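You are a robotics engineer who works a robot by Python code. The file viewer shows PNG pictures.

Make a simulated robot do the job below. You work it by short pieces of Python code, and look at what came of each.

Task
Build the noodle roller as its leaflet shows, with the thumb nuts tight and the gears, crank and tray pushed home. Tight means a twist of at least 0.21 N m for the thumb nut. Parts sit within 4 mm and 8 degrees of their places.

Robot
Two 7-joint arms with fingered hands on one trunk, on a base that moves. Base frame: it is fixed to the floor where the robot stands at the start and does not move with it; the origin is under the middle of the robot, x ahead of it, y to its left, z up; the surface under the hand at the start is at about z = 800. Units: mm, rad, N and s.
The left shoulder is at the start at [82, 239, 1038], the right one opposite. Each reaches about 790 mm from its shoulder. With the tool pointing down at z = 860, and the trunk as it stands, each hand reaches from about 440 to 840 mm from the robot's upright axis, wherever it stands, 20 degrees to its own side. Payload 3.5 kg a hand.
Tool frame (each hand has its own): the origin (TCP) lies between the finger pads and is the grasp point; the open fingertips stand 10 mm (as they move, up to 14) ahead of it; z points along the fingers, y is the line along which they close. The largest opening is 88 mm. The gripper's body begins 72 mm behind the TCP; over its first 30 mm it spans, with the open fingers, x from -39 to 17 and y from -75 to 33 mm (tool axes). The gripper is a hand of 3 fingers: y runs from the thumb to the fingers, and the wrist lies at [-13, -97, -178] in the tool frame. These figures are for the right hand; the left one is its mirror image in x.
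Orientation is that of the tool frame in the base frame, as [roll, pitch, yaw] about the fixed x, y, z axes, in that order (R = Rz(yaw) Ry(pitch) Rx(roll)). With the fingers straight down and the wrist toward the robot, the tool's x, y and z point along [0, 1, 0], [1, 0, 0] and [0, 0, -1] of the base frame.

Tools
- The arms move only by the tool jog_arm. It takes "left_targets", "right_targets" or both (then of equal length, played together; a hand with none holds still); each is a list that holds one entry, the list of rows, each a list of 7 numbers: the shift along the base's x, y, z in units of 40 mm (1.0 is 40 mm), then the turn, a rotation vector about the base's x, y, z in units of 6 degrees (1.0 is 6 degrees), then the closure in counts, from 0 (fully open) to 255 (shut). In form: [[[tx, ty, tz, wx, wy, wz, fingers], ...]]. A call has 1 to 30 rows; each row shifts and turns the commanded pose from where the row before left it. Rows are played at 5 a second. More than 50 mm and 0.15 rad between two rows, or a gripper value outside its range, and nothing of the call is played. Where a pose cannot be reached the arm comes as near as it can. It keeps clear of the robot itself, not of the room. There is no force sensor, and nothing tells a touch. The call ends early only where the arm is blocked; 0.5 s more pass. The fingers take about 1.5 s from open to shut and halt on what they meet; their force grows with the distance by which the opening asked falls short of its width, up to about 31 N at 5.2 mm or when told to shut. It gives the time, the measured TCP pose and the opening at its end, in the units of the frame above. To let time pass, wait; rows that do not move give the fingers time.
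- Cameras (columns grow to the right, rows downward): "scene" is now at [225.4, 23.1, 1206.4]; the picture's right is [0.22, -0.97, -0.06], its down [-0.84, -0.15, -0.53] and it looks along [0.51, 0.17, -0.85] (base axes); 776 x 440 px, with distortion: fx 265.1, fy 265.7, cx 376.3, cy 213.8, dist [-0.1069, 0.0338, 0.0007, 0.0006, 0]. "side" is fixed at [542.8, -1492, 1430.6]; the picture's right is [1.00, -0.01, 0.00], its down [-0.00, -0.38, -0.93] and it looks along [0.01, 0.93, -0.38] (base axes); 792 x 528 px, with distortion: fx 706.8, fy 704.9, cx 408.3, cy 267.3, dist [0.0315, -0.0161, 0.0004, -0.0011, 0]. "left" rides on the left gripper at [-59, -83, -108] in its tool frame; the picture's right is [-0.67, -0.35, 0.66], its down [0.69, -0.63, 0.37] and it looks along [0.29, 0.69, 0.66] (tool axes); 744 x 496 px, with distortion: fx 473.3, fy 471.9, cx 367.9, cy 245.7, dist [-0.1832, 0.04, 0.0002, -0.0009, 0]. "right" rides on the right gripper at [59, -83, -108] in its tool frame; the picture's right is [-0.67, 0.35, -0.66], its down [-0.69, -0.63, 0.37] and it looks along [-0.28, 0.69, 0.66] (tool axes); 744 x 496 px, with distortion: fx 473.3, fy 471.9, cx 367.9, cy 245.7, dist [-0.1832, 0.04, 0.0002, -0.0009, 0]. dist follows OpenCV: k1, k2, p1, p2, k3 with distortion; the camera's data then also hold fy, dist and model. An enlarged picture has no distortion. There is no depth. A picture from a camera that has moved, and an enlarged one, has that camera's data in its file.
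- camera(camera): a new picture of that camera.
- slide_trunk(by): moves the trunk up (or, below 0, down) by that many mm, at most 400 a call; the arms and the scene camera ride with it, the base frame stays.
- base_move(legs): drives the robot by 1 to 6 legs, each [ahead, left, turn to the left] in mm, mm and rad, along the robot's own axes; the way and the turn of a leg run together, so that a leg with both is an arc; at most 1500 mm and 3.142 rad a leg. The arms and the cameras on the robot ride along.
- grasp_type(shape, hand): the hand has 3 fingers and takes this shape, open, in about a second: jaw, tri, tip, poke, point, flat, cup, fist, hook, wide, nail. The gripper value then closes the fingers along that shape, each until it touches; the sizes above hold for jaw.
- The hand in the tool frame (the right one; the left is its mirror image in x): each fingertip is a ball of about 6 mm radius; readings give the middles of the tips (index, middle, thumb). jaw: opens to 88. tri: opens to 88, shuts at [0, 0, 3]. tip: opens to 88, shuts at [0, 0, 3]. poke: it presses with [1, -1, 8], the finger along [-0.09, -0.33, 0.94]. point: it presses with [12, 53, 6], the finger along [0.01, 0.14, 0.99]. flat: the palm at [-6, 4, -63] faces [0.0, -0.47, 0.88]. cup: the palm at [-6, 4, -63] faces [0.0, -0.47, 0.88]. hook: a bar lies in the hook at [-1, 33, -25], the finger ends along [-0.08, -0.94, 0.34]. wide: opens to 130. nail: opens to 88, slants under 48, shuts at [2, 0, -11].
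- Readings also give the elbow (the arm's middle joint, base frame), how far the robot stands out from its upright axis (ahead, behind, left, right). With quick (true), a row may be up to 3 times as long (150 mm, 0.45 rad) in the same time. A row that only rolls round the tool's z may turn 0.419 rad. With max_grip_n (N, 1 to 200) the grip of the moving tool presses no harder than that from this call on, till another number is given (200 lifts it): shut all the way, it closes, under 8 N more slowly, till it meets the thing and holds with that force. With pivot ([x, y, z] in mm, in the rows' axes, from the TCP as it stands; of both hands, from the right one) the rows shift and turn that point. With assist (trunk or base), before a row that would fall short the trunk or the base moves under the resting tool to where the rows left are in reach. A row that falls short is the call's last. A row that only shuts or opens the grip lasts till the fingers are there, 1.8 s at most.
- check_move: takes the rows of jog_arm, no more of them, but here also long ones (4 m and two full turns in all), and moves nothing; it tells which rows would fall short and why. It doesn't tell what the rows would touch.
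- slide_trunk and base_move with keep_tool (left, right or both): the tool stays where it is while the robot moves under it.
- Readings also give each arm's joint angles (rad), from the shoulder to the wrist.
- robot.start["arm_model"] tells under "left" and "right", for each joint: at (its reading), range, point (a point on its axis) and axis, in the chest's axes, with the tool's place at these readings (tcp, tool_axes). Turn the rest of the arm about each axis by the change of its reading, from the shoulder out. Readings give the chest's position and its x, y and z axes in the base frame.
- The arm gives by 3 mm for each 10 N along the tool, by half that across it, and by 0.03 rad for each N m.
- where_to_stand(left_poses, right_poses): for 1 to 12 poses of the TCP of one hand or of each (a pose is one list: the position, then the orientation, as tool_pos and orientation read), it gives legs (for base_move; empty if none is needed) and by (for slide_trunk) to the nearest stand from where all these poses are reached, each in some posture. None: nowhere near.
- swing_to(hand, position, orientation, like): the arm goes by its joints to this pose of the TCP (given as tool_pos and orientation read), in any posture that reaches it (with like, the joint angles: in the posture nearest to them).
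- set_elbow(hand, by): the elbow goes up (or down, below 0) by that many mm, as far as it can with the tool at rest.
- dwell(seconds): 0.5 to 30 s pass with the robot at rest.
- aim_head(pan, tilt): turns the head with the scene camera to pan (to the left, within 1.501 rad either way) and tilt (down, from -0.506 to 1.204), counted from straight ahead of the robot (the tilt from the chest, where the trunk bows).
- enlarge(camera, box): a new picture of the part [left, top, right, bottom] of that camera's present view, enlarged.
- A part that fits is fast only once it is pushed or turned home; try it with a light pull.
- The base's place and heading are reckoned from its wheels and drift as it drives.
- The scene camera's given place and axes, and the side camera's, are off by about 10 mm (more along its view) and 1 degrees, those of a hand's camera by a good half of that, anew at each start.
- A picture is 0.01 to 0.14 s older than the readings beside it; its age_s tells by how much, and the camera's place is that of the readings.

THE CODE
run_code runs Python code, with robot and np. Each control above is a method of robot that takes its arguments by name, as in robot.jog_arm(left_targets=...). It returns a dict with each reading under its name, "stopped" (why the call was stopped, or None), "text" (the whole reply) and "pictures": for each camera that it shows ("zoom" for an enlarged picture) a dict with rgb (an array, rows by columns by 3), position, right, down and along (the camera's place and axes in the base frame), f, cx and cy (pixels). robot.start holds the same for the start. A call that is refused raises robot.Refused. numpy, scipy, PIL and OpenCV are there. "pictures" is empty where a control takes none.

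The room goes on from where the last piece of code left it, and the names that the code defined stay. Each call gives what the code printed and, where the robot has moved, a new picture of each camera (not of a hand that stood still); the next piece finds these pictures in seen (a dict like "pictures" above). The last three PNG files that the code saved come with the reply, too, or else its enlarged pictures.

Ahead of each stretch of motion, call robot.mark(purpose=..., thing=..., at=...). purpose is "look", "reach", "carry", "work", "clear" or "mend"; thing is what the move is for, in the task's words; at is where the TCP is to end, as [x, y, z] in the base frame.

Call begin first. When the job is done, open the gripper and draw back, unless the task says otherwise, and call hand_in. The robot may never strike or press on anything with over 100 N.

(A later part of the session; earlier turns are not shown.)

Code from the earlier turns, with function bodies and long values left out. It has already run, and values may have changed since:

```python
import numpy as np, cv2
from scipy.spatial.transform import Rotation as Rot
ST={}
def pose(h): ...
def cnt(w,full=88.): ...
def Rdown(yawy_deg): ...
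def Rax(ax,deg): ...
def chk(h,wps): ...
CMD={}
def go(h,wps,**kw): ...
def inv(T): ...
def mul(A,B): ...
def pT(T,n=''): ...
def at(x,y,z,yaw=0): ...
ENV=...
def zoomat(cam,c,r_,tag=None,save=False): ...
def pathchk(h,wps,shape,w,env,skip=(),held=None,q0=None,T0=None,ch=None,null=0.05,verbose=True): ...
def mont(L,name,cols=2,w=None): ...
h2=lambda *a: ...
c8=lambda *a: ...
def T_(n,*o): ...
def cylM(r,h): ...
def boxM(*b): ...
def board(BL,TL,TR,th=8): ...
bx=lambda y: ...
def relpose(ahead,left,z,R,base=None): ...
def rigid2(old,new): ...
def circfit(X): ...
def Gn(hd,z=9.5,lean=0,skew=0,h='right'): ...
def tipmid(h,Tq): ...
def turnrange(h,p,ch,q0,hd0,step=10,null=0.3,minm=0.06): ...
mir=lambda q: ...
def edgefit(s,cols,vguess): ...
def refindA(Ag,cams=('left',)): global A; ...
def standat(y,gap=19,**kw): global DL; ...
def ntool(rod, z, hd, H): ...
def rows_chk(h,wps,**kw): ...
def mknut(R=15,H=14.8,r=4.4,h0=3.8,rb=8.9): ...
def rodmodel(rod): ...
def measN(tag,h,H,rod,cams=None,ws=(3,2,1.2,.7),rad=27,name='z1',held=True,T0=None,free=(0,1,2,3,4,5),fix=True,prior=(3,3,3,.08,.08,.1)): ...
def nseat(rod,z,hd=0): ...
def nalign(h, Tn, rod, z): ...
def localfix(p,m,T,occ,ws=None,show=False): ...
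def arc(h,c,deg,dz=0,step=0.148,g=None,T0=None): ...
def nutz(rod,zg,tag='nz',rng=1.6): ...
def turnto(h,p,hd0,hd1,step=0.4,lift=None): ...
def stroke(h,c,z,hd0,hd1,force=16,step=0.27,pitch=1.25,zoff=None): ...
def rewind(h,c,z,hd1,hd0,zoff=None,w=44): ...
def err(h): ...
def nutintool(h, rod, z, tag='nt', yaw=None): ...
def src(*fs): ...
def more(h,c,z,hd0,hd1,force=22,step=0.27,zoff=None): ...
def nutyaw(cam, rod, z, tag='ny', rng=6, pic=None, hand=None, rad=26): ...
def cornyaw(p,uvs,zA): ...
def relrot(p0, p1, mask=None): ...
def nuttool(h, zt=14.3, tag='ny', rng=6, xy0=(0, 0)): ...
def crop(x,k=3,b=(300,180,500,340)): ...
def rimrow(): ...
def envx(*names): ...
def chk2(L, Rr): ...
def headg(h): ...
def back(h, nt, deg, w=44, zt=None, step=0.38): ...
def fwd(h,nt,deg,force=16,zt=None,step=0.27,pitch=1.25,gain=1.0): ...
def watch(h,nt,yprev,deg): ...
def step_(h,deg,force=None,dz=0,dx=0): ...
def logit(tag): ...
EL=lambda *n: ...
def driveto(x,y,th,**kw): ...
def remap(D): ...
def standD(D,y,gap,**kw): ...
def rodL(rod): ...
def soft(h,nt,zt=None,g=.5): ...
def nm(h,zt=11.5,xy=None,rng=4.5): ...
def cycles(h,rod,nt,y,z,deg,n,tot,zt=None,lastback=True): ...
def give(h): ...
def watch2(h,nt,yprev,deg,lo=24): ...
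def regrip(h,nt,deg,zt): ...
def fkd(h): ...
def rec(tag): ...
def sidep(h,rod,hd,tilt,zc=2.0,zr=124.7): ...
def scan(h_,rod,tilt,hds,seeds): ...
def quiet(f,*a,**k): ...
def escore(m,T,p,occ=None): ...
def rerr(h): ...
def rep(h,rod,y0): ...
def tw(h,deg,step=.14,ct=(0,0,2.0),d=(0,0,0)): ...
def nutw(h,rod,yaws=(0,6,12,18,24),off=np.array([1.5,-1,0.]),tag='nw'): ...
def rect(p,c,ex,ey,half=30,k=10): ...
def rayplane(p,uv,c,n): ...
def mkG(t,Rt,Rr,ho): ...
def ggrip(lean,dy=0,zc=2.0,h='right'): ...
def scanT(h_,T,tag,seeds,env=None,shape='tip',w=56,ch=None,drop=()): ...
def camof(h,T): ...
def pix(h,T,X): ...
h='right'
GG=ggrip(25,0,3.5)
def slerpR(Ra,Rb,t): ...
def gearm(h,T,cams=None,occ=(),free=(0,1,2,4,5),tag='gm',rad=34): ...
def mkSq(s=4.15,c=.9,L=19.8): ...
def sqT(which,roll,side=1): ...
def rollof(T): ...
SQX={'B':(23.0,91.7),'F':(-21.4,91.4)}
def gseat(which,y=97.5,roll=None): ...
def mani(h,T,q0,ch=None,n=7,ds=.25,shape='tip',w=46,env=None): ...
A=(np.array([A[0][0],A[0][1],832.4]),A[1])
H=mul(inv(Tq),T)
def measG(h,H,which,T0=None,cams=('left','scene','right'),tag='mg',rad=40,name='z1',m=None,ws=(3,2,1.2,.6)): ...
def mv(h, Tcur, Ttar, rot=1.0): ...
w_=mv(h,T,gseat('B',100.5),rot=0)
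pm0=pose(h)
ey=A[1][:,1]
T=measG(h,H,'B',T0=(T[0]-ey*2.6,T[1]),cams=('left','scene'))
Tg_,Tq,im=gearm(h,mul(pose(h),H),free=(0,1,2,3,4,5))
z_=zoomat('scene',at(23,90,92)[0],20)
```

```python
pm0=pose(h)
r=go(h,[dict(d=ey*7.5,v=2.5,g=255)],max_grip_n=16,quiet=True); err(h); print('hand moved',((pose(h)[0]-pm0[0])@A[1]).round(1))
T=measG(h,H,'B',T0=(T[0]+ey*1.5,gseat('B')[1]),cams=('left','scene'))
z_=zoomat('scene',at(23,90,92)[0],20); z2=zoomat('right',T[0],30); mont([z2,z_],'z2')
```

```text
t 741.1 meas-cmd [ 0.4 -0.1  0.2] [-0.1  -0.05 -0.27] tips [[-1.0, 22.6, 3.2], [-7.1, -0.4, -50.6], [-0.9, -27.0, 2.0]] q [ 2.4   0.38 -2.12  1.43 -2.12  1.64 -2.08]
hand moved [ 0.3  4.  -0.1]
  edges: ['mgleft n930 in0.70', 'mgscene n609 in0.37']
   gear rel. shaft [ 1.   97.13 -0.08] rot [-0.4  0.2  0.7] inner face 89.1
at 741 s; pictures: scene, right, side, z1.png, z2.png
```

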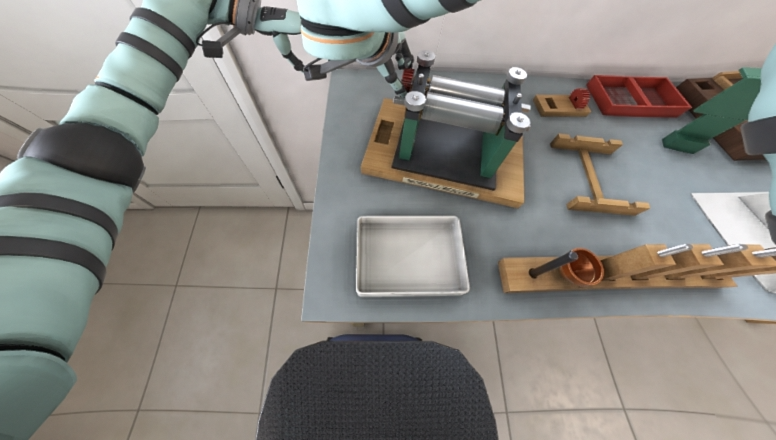

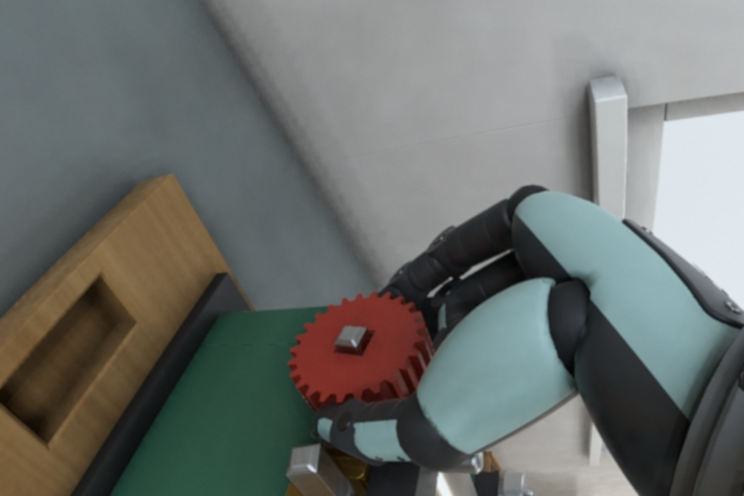

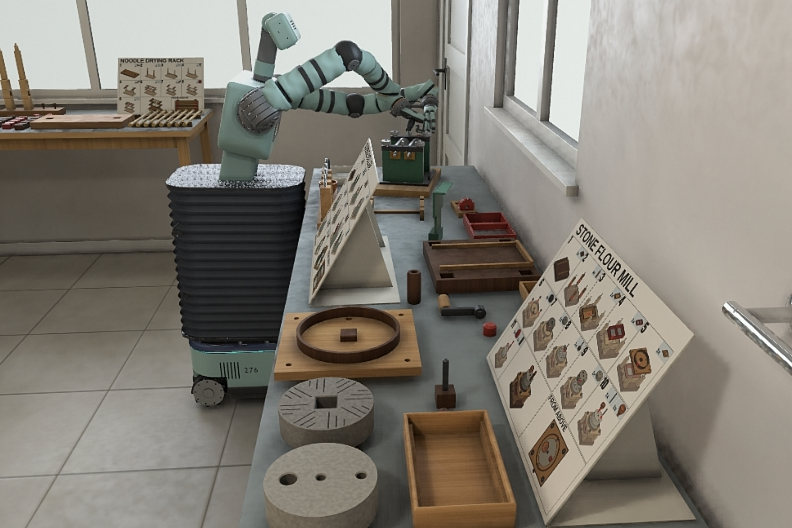

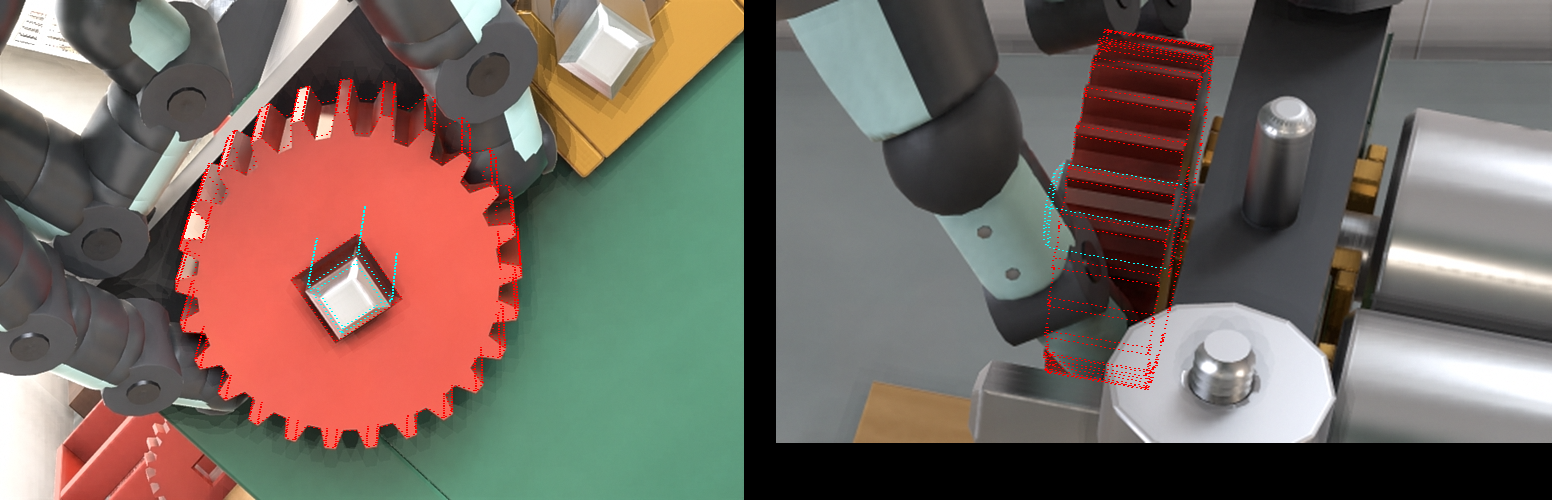

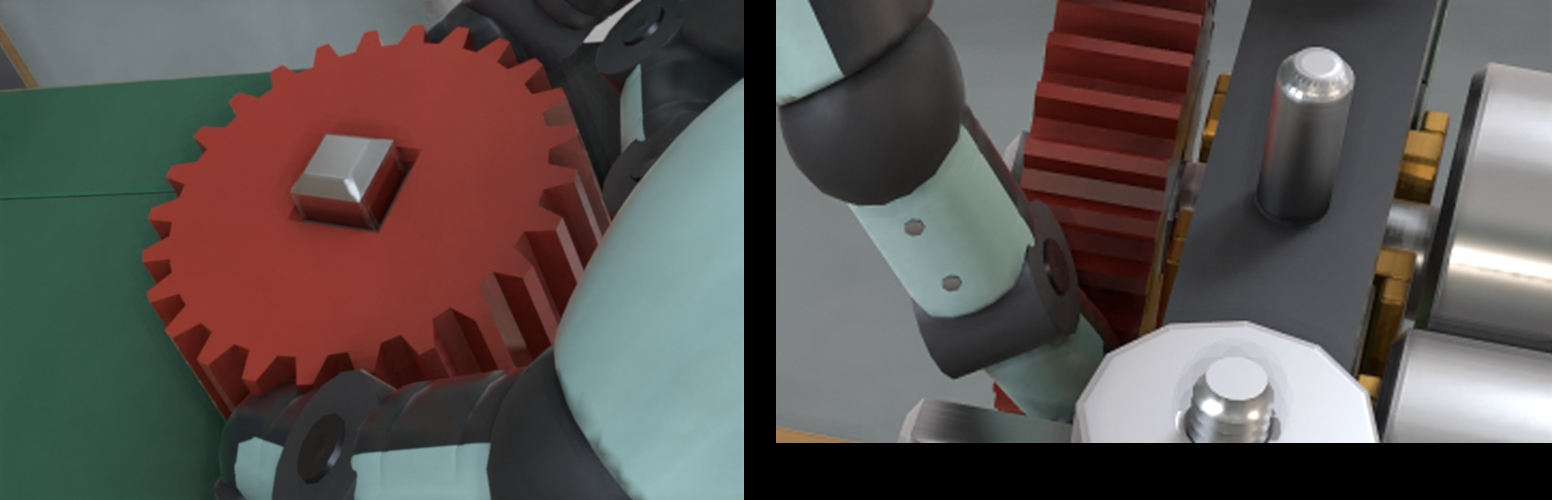

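```python
pm0=pose(h)
r=go(h,[dict(d=ey*3.5,v=2.,g=255)],quiet=True); err(h); print('hand moved',((pose(h)[0]-pm0[0])@A[1]).round(1))
T=measG(h,H,'B',T0=(T[0]+ey*1.,gseat('B')[1]),cams=('left','scene'))
z_=zoomat('scene',at(23,90,92)[0],20); z2=zoomat('right',T[0],30); mont([z2,z_],'z2')
```

```text
t 741.9 meas-cmd [0.  0.2 1. ] [-0.1  -0.05 -0.27] tips [[0.2, 22.9, 4.2], [-7.1, -0.4, -50.6], [-0.9, -27.0, 2.0]] q [ 2.4   0.36 -2.11  1.4  -2.12  1.64 -2.09]
hand moved [-0.4  3.8  0.8]
  edges: ['mgleft n761 in0.39', 'mgscene n475 in0.64']
   gear rel. shaft [ 2.38 96.91 -1.16] rot [-0.7  0.8  0. ] inner face 88.9
at 742 s; pictures: scene, right, side, z1.png, z2.png
```

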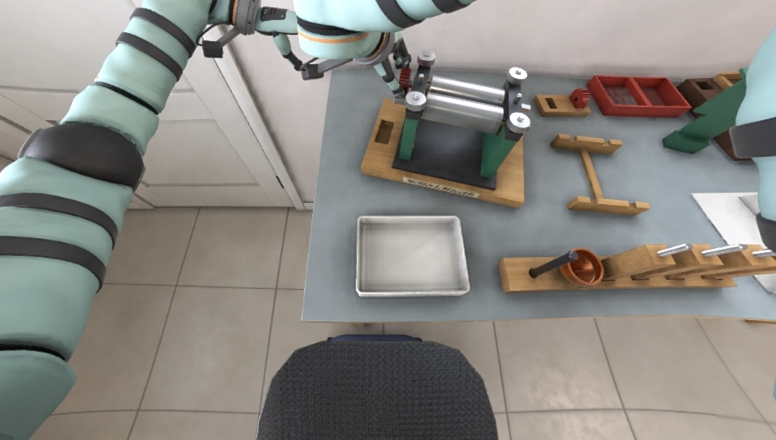

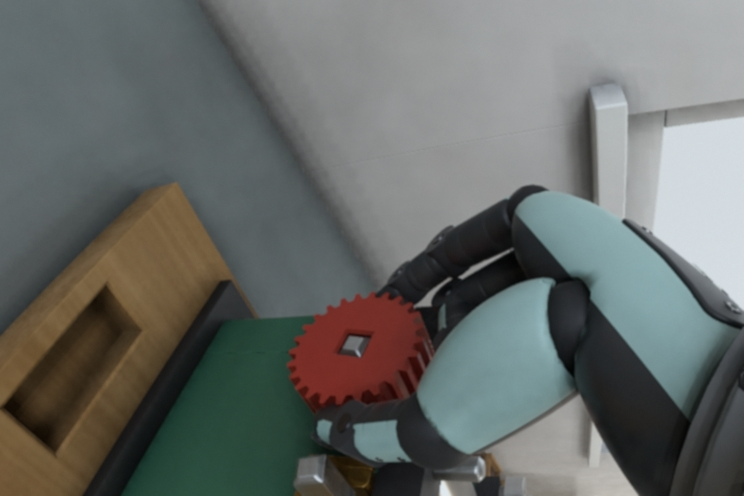

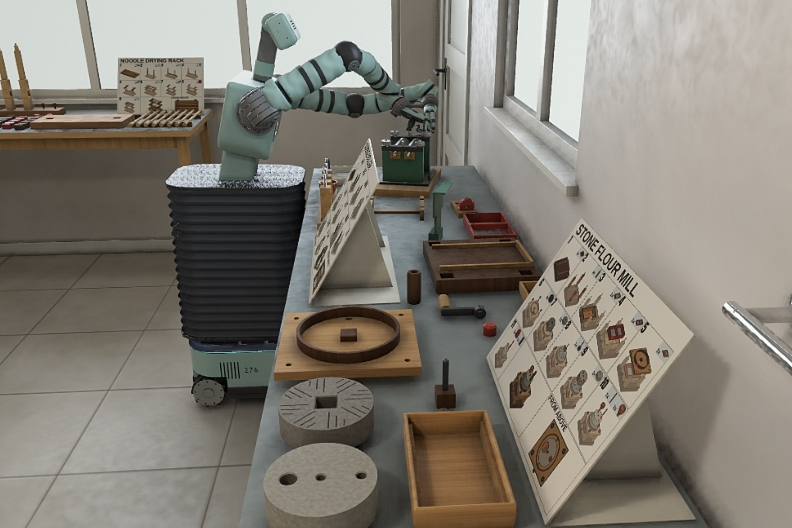

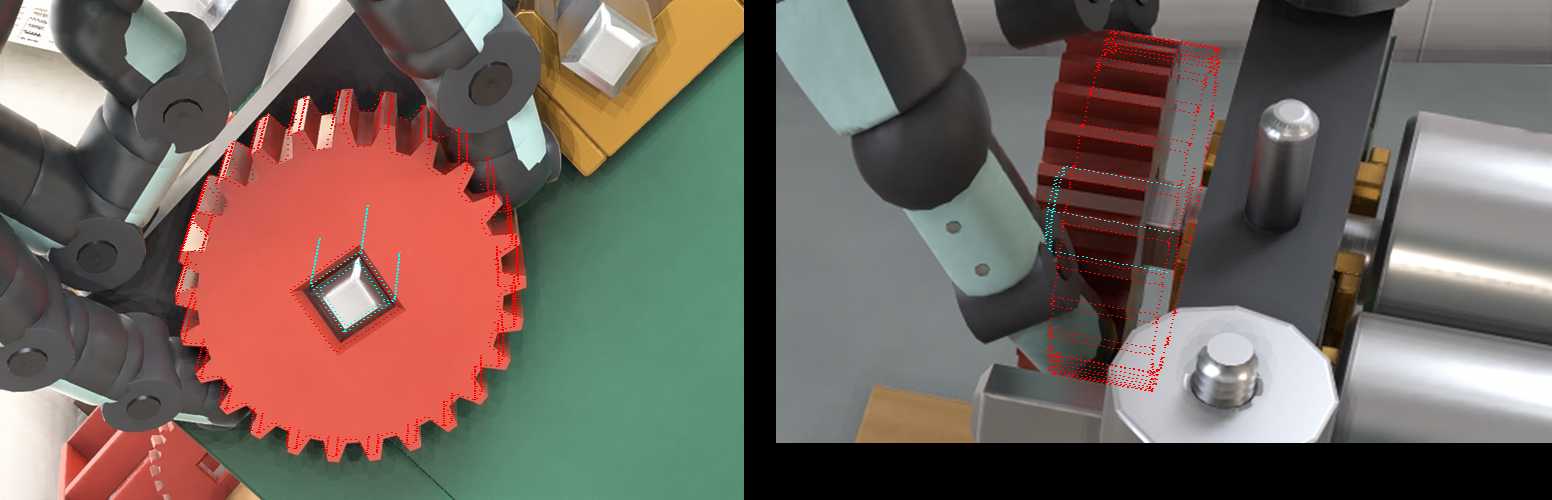

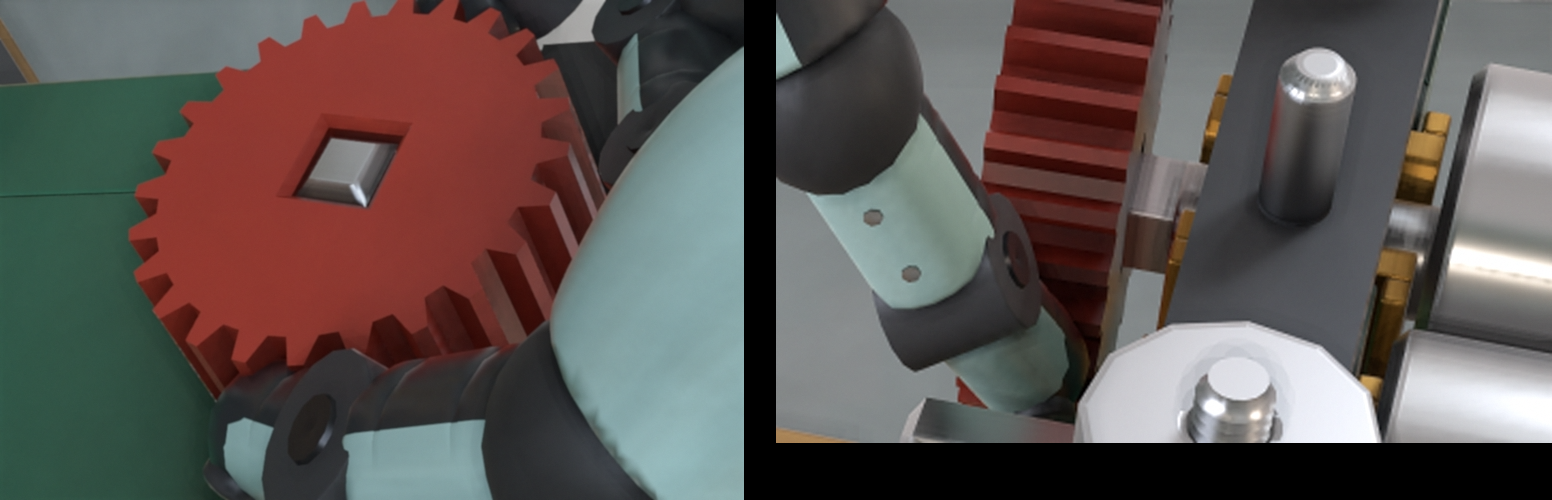

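```python
def pushpose(which,y,lean,dz=0,roll=0):
    R=A[1]@Rax([0,1,0],roll)@Rax([1,0,0],-lean)@Rdown(0); c=at(SQX[which][0],y,SQX[which][1]+dz)[0]
    return c-R@np.array([0,0,4.5]),R   # y: the fingertips' middles
e0=pose(h)[0]-CMD[h][0]; p,R=CMD[h]
for lean in (40,50):
    Tp=pushpose('B',121,lean,3,-8); Tp2=pushpose('B',101,lean,3,-8)
    wps=[dict(g=cnt(51),gnow=True),dict(p=p+ey*18+[0,0,3],v=8),dict(p=Tp[0],R=Tp[1],g=cnt(14),w=.1),dict(p=Tp2[0],v=3)]
    pathchk(h,wps,'tip',46,ENV); chk(h,wps)
```

```text
wp 0 [539. 916. 928.] (8.3, 'asm', 'ttip')  m 0.45 e 0 [ 2.39  0.35 -2.11  1.39 -2.12  1.64 -2.1 ] [ 321.  764. 1213.]
  wp 1 [540. 934. 931.] (26.2, 'asm', 'ttip')  m 0.46 e 0 [ 2.38  0.3  -2.1   1.3  -2.1   1.65 -2.14] [ 318.  778. 1207.]
  wp 2 [536. 937. 931.] (26.9, 'asm', 'ttip')  m 0.35 e 0 [ 2.38  0.11 -2.22  1.08 -2.06  1.82 -2.4 ] [ 300.  827. 1182.]
  wp 3 [534. 917. 931.] (8.5, 'asm', 'itip')  m 0.35 e 0 [ 2.4   0.17 -2.22  1.2  -2.08  1.8  -2.34] [ 305.  811. 1195.]
right 4 rows: every row is in reach
right fingertips at the last pose, as now bent (base frame): [[557.0, 912.0, 930.0], [530.0, 944.0, 972.0], [507.0, 917.0, 925.0]]
  wp 0 [539. 916. 928.] (8.3, 'asm', 'ttip')  m 0.45 e 0 [ 2.39  0.35 -2.11  1.39 -2.12  1.64 -2.1 ] [ 321.  764. 1213.]
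  wp 1 [540. 934. 931.] (26.2, 'asm', 'ttip')  m 0.46 e 0 [ 2.38  0.3  -2.1   1.3  -2.1   1.65 -2.14] [ 318.  778. 1207.]
  wp 2 [536. 937. 930.] (26.1, 'asm', 'ttip')  m 0.24 e 0 [ 2.33 -0.03 -2.33  0.89 -2.07  1.95 -2.63] [ 289.  855. 1151.]
  wp 3 [534. 917. 930.] (8.8, 'asm', 'itip')  m 0.26 e 0 [ 2.36  0.04 -2.31  1.03 -2.09  1.93 -2.55] [ 295.  840. 1169.]
right 5 rows: every row is in reach
right fingertips at the last pose, as now bent (base frame): [[557.0, 912.0, 930.0], [531.0, 951.0, 967.0], [507.0, 917.0, 925.0]]
at 742 s; pictures: scene, side
```

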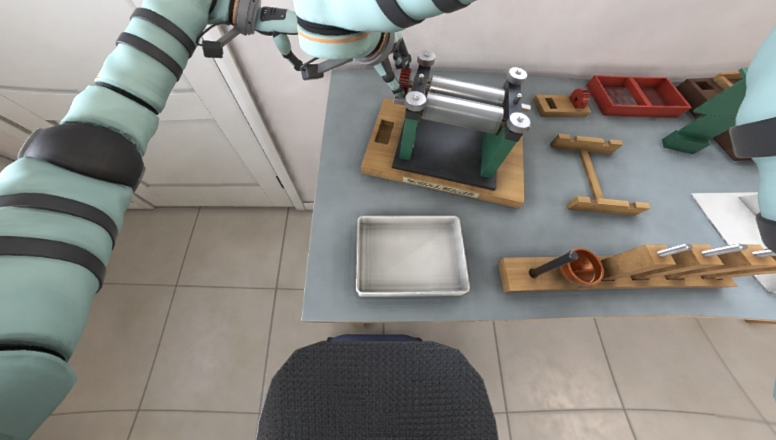

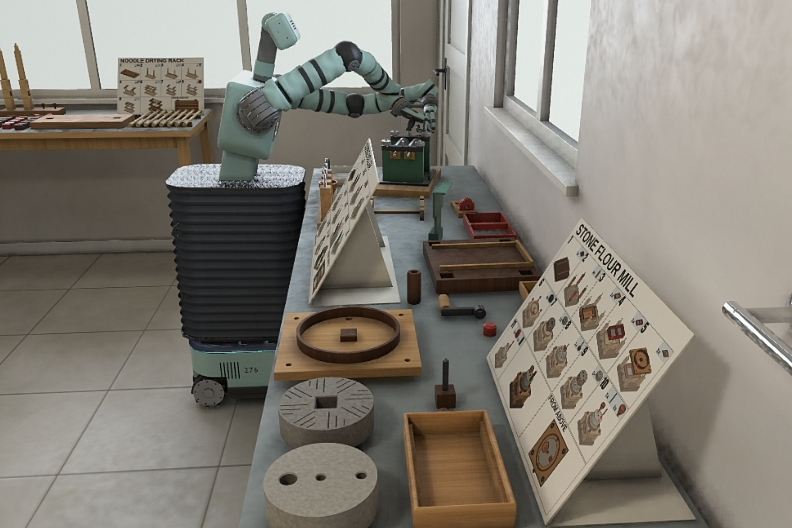

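```python
ex_=A[1][:,0]; Tp=pushpose('B',122,48,3,-8)
robot.mark(purpose='reach',thing='gear',at=[float(v) for v in Tp[0]])
wps=[dict(g=cnt(51),gnow=True),dict(p=p+ey*19+[0,0,3],v=8),dict(p=Tp[0]+ex_*2.3-e0,R=Tp[1],g=cnt(15),w=.1),dict(g=cnt(15))]
r=go(h,wps,quiet=True); print(r['stopped'],[k for k in r if 'reach' in k]); err(h)
def looks(c,rad=36,cams=('left','scene','right'),name='z1',items=None):
    ims=[zoomat(cam,c,rad,'lk'+cam) for cam in cams]; mont(ims,name); return ims
_=looks(at(23,108,92)[0])
```

```text
None []
   t 745.9 meas-cmd [-1.3 -0.4  1.4] [-0.09  0.12 -0.06] tips [[1.0, 12.0, 1.9], [-7.2, -3.5, -41.0], [0.0, -13.0, 2.3]] q [ 2.22  0.11 -1.97  0.96 -2.58  2.22 -2.75]
at 746 s; pictures: scene, right, side, z1.png
```

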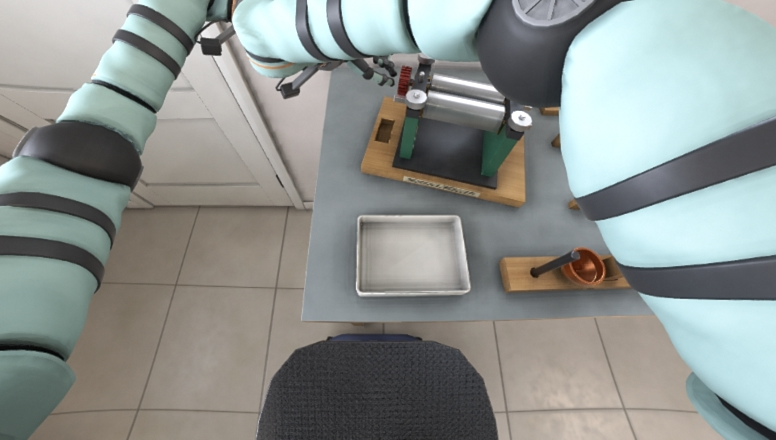

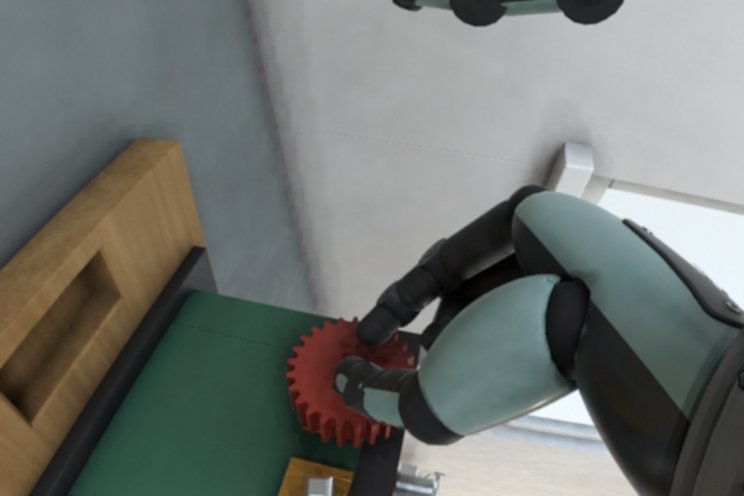

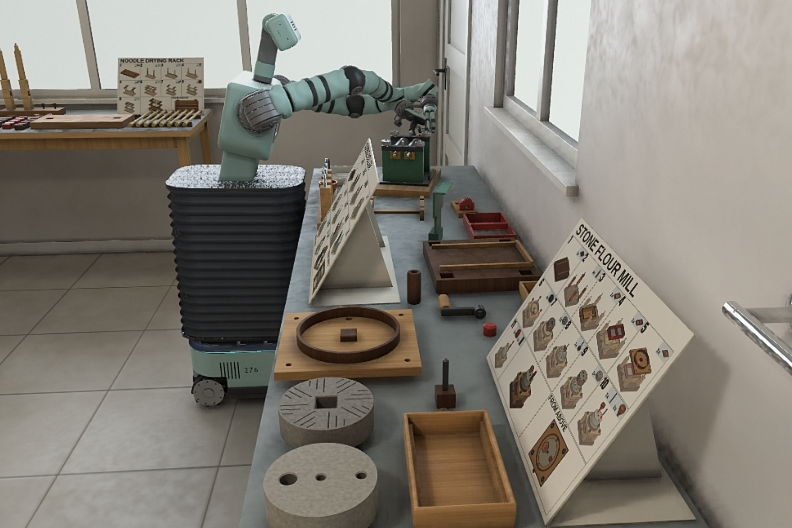

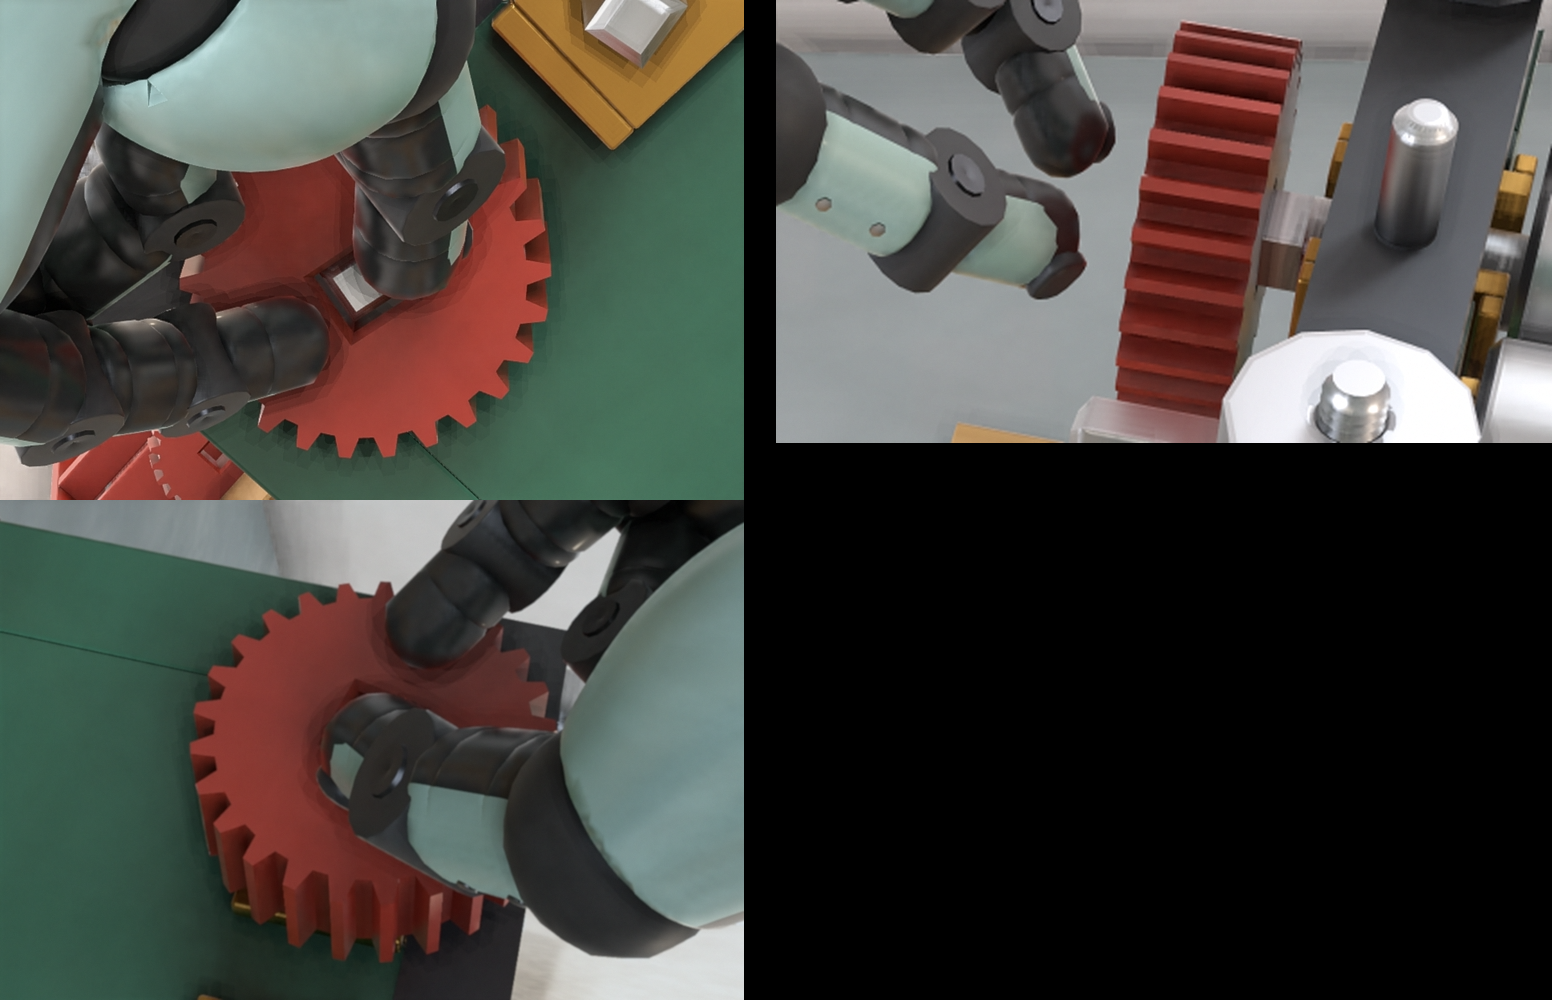

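```python
robot.mark(purpose='work',thing='gear',at=[float(v) for v in CMD[h][0]-ey*19])
pm0=pose(h)
r=go(h,[dict(d=-ey*8,v=5),dict(d=-ey*10.5,v=2.5)],quiet=True); print(r['stopped']); err(h); print('hand moved',((pose(h)[0]-pm0[0])@A[1]).round(1))
_=looks(at(23,100,92)[0],rad=28)
```

```text
None
   t 747.8 meas-cmd [0.1 5.9 1.9] [0.08 0.08 0.39] tips [[1.4, 11.1, 3.1], [-6.8, -3.0, -39.7], [2.3, -14.6, 1.6]] q [ 2.26  0.16 -2.03  1.07 -2.48  2.14 -2.65]
hand moved [  0.8 -12.1   0.5]
at 748 s; pictures: scene, right, side, z1.png
```

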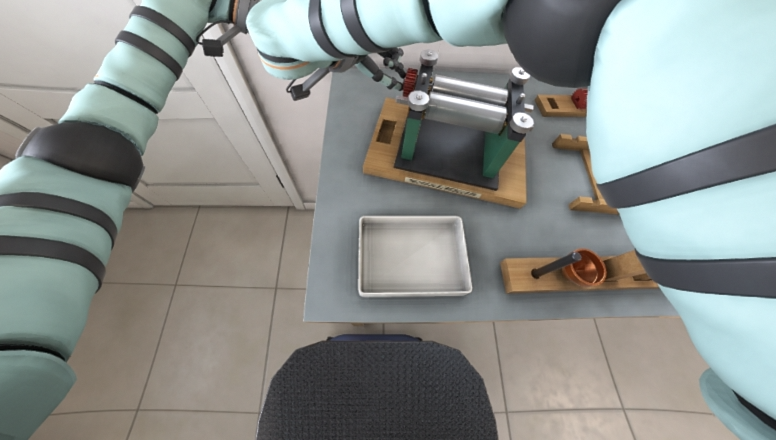

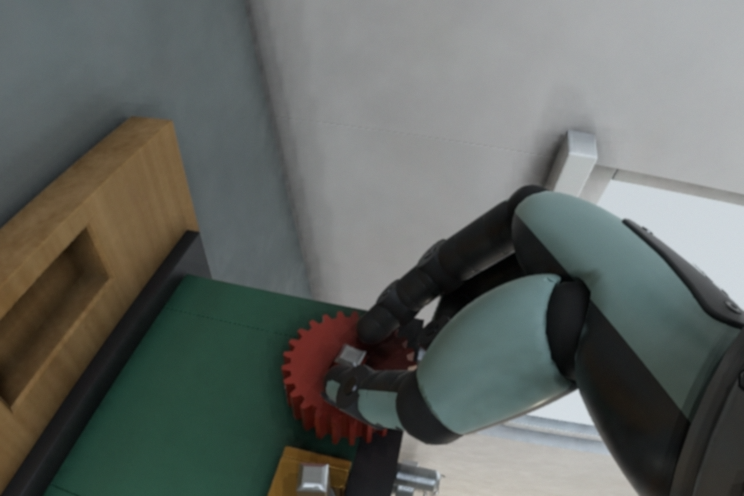

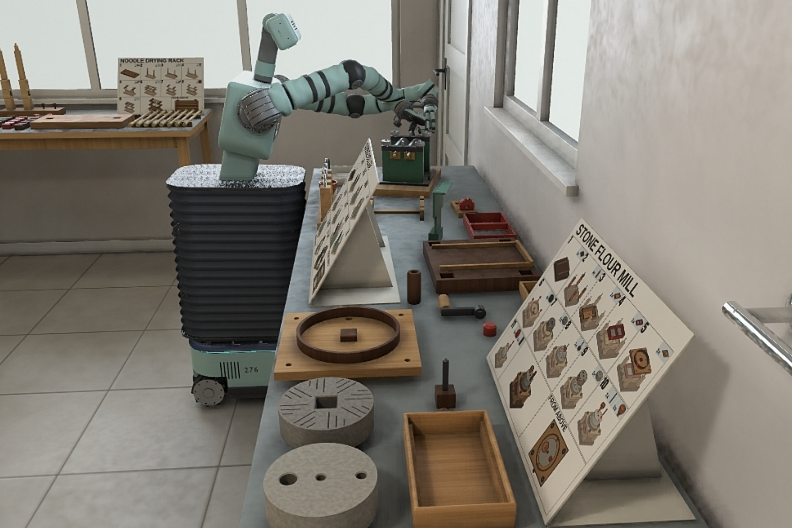

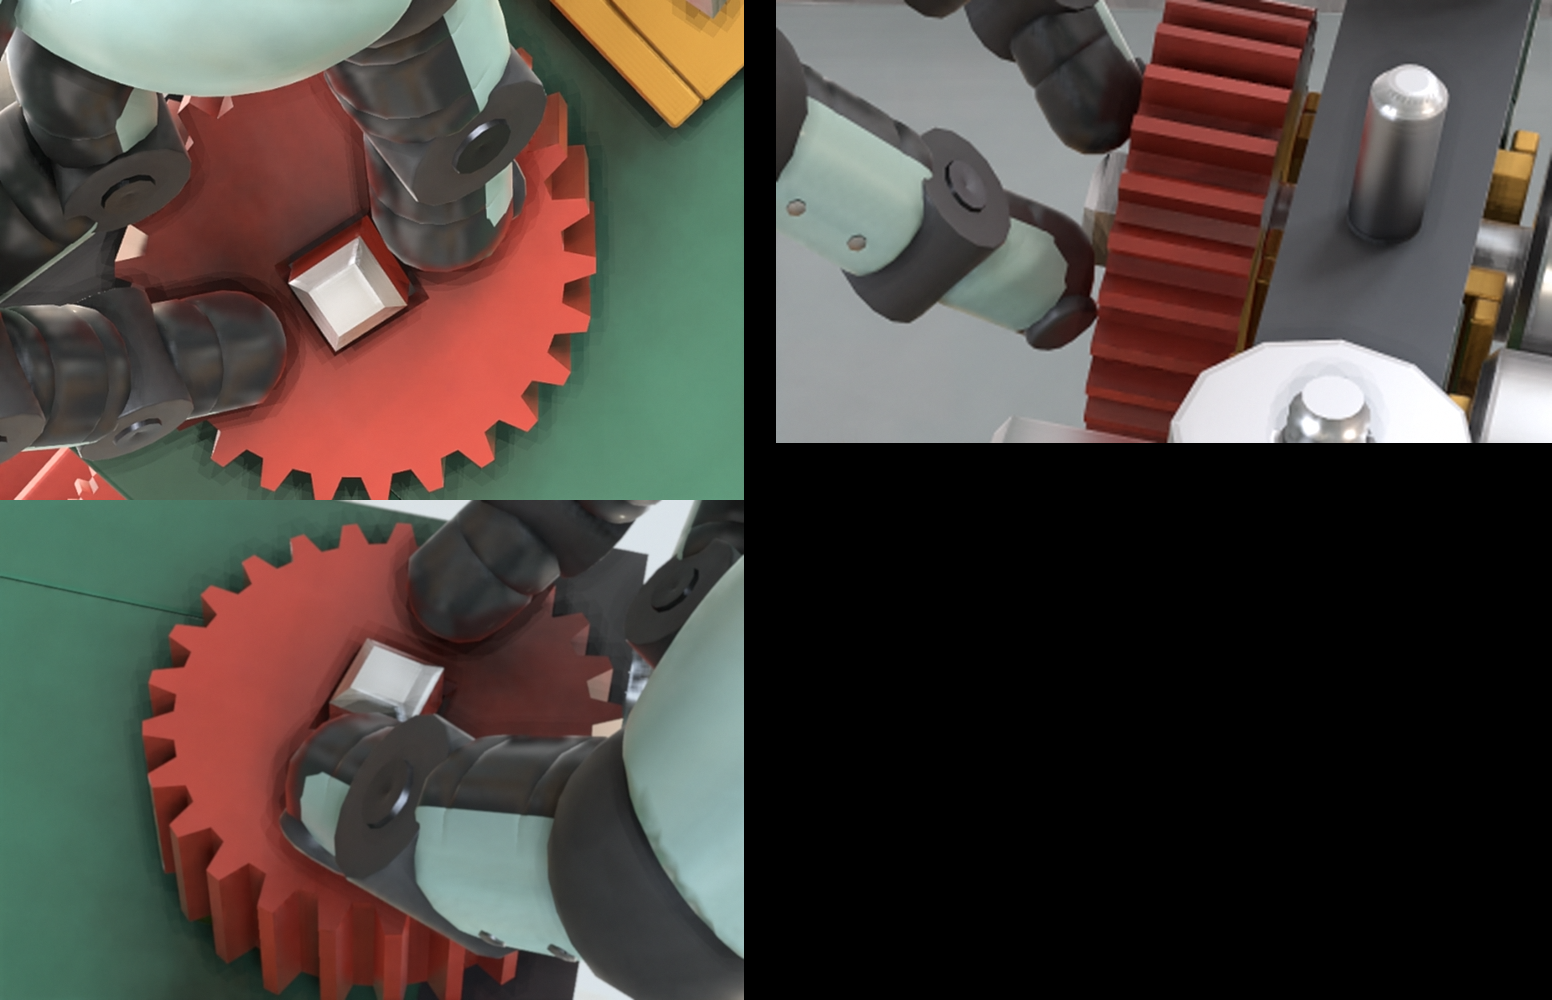

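```python
r=go(h,[dict(d=-ey*4,v=2)],quiet=True); print(r['stopped']); err(h); zA=zoomat('scene',at(23,95,92)[0],20,'za')
Tgp=mul(gseat('B',97.2),ggrip(40,3.0,3.0)); e0=np.array([-1.3,-.4,1.2])
robot.mark(purpose='reach',thing='gear',at=[float(v) for v in Tgp[0]])
p,R=CMD[h]
wps=[dict(p=p+ey*17,v=8),dict(p=Tgp[0]+ex_*2.3-e0+ey*17+[0,0,2],R=Tgp[1],g=cnt(52),v=8),dict(g=cnt(52))]
r=go(h,wps,quiet=True); err(h)
T=measG(h,H,'B',T0=gseat('B',97.2),cams=('left','scene')); zB=zoomat('scene',at(23,95,92)[0],20,'zb')
Tg_,Tq,im=gearm(h,gseat('B',97.2),free=(0,1,2)); Hh=mul(inv(Tq),Tg_); print('tips in gear',((np.array(ST[h+'_fingertips'])-Hh[0])@Hh[1]).round(1).tolist()); mont([zA,zB,im],'z2')
```

```text
None
   t 748.7 meas-cmd [ 0.1 11.3  3. ] [0.06 0.24 0.45] tips [[0.6, 12.4, 2.8], [-6.8, -3.0, -39.7], [2.4, -14.4, 2.5]] q [ 2.26  0.17 -2.03  1.1  -2.47  2.14 -2.64]
   t 750.7 meas-cmd [-0.   0.5  0.1] [-0.02 -0.04 -0.01] tips [[0.5, 32.0, 4.0], [-6.8, -3.0, -39.7], [-0.1, -33.1, 3.4]] q [ 2.23  0.21 -1.95  1.15 -2.54  2.1  -2.48]
  edges: ['mgleft n719 in0.63', 'mgscene n727 in0.74']
   gear rel. shaft [-0.16 96.23 -0.73] rot [-0.6  0.2  0.5] inner face 88.2
  edges: ['gm n469 in0.66']
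tips in gear [[33.5, 20.2, -0.3], [-1.7, 42.7, 37.7], [-31.6, 20.1, 0.3]]
at 751 s; pictures: scene, right, side, z1.png, z2.png
```

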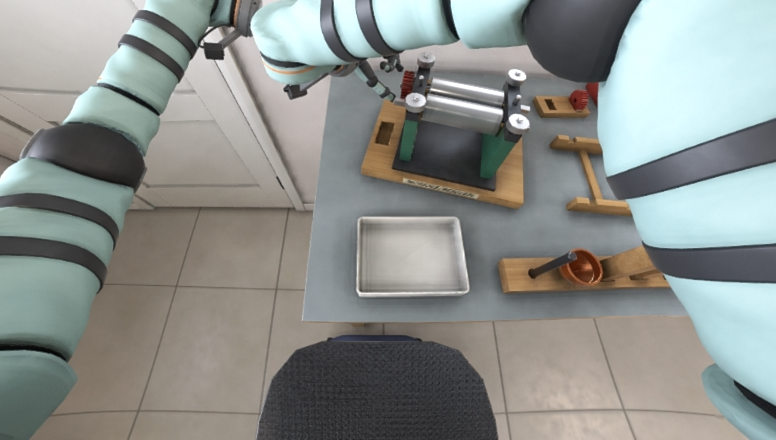

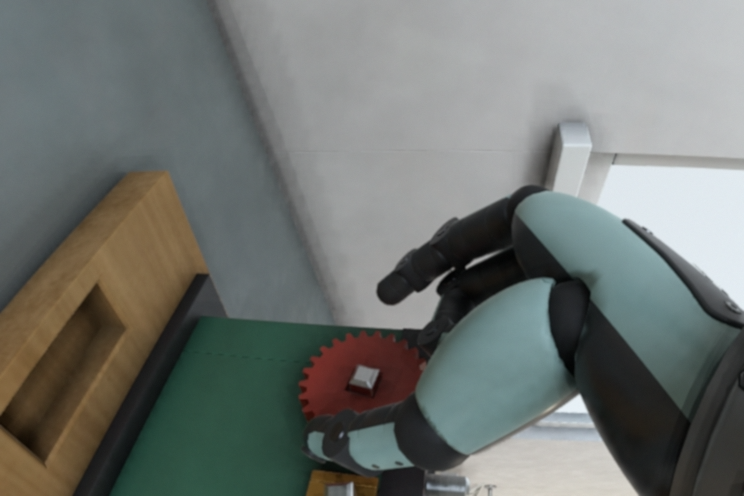

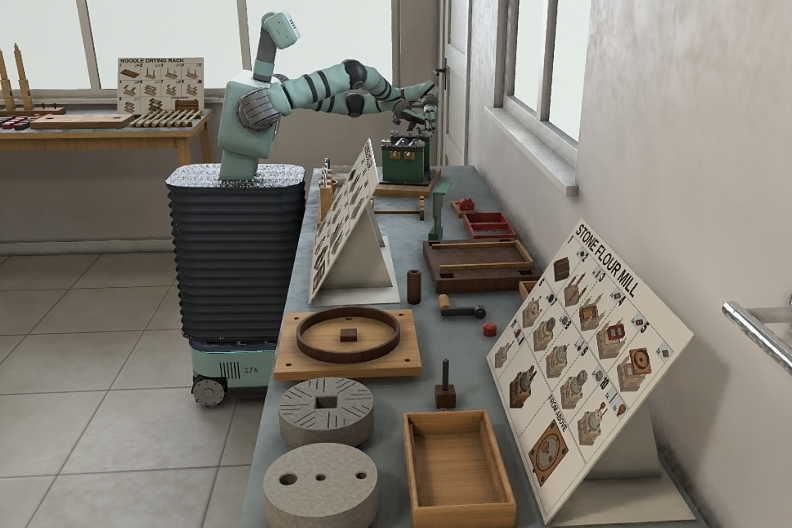

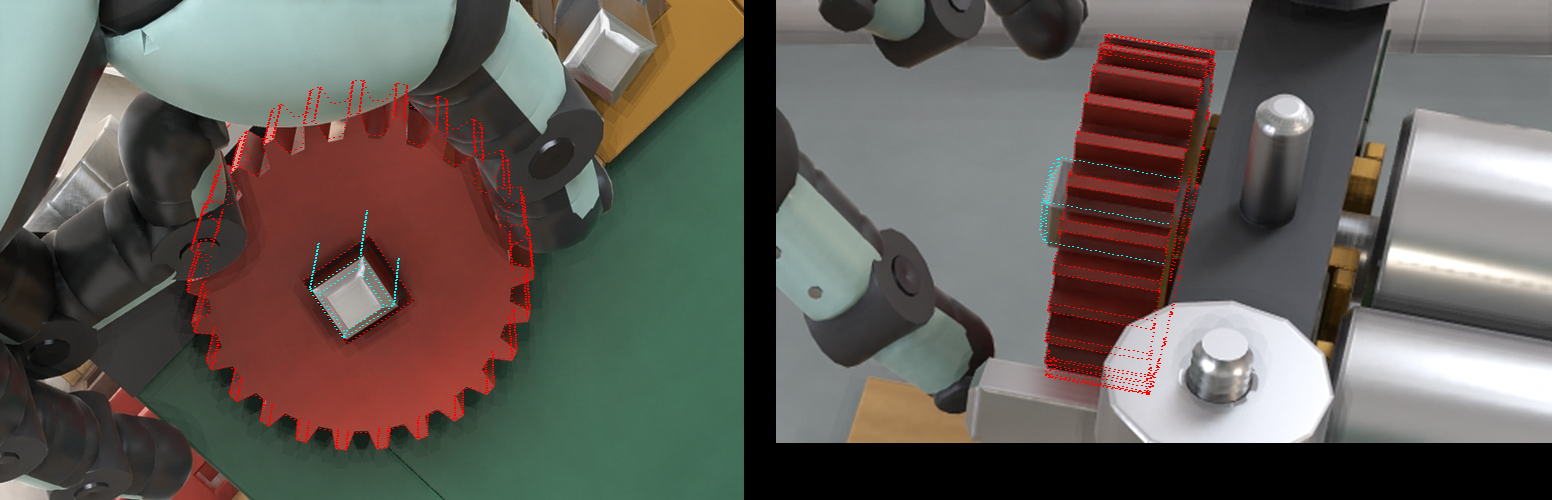

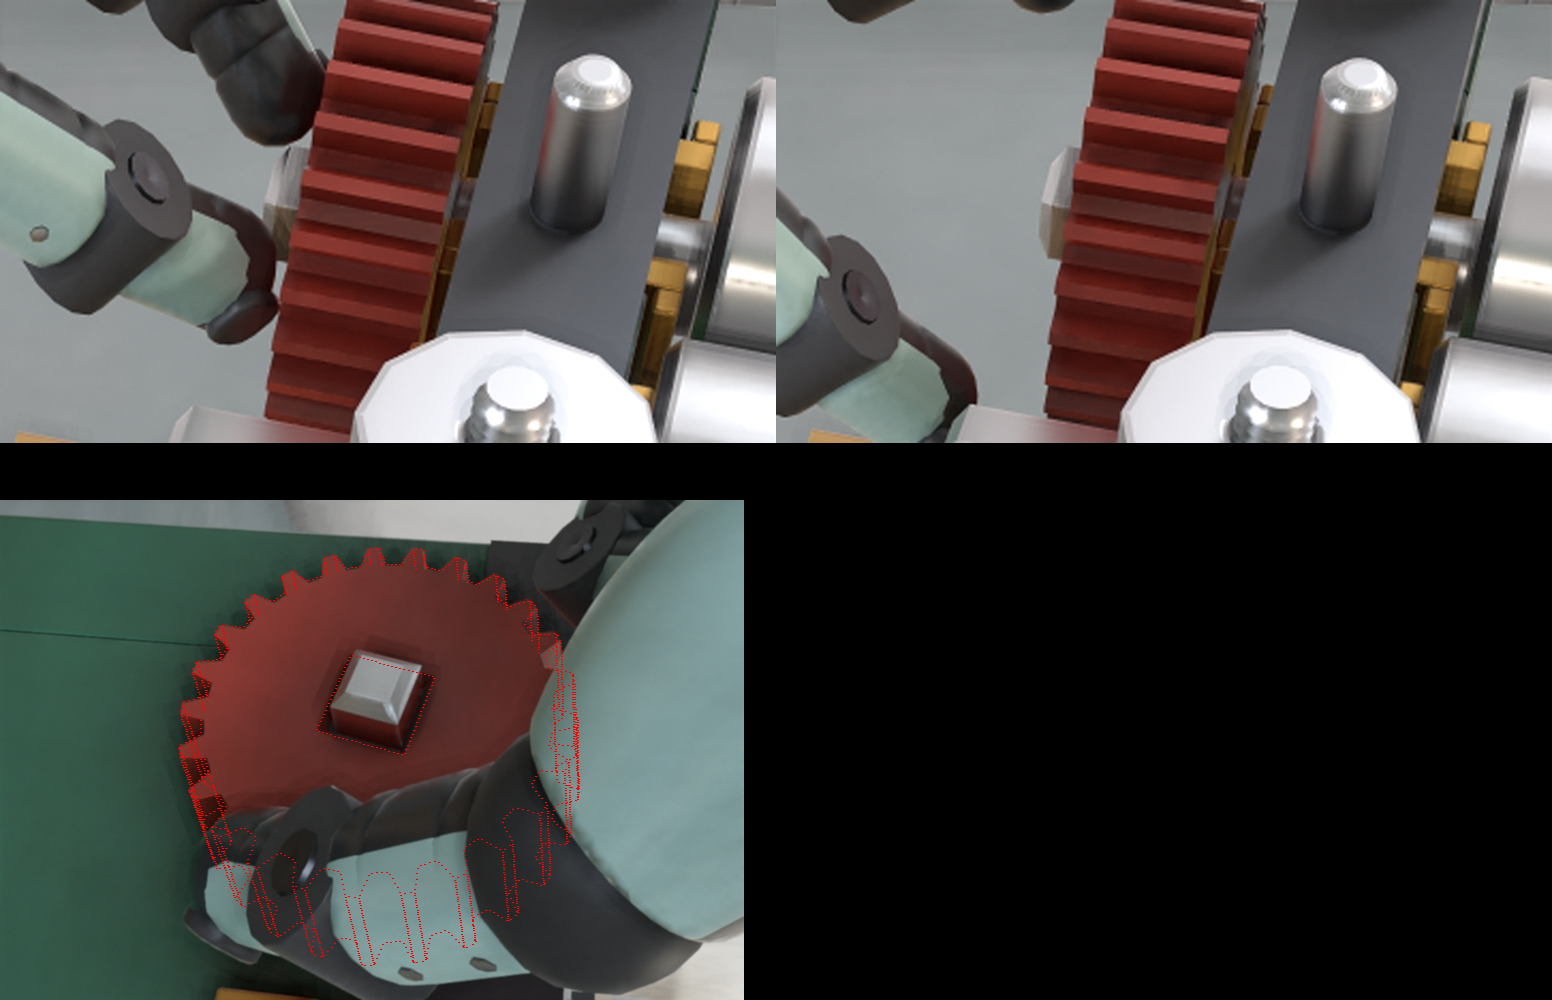

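```python
robot.mark(purpose='work',thing='gear',at=[float(v) for v in CMD[h][0]-ey*17])
r=go(h,[dict(d=-ey*17.5+[0,0,.5],v=6),dict(g=255,gnow=True),dict(g=255,gnow=True,n=1)],max_grip_n=9,quiet=True); err(h); zA=zoomat('scene',at(23,95,92)[0],24,'za'); pm0=pose(h)
r=go(h,[dict(d=ey*6.5,v=2,g=255)],quiet=True); err(h); print('hand moved',((pose(h)[0]-pm0[0])@A[1]).round(1))
zB=zoomat('scene',at(23,95,92)[0],24,'zb'); zC=zoomat('right',at(23,100,92)[0],30); mont([zA,zB,zC],'z2')
```

```text
t 753.1 meas-cmd [-0.7  1.   1.2] [-0.02 -0.04 -0.07] tips [[1.0, 23.5, 2.7], [-7.0, -2.6, -43.1], [0.2, -27.4, 1.9]] q [ 2.3   0.26 -2.02  1.26 -2.44  2.04 -2.4 ]
   t 754.3 meas-cmd [ 0.1 -1.9  1.4] [-0.02 -0.04 -0.07] tips [[-0.7, 23.9, 3.3], [-7.0, -2.0, -48.8], [0.2, -27.4, 1.9]] q [ 2.3   0.25 -2.02  1.24 -2.44  2.04 -2.41]
hand moved [1.1 3.7 0.2]
at 754 s; pictures: scene, right, side, z2.png
```

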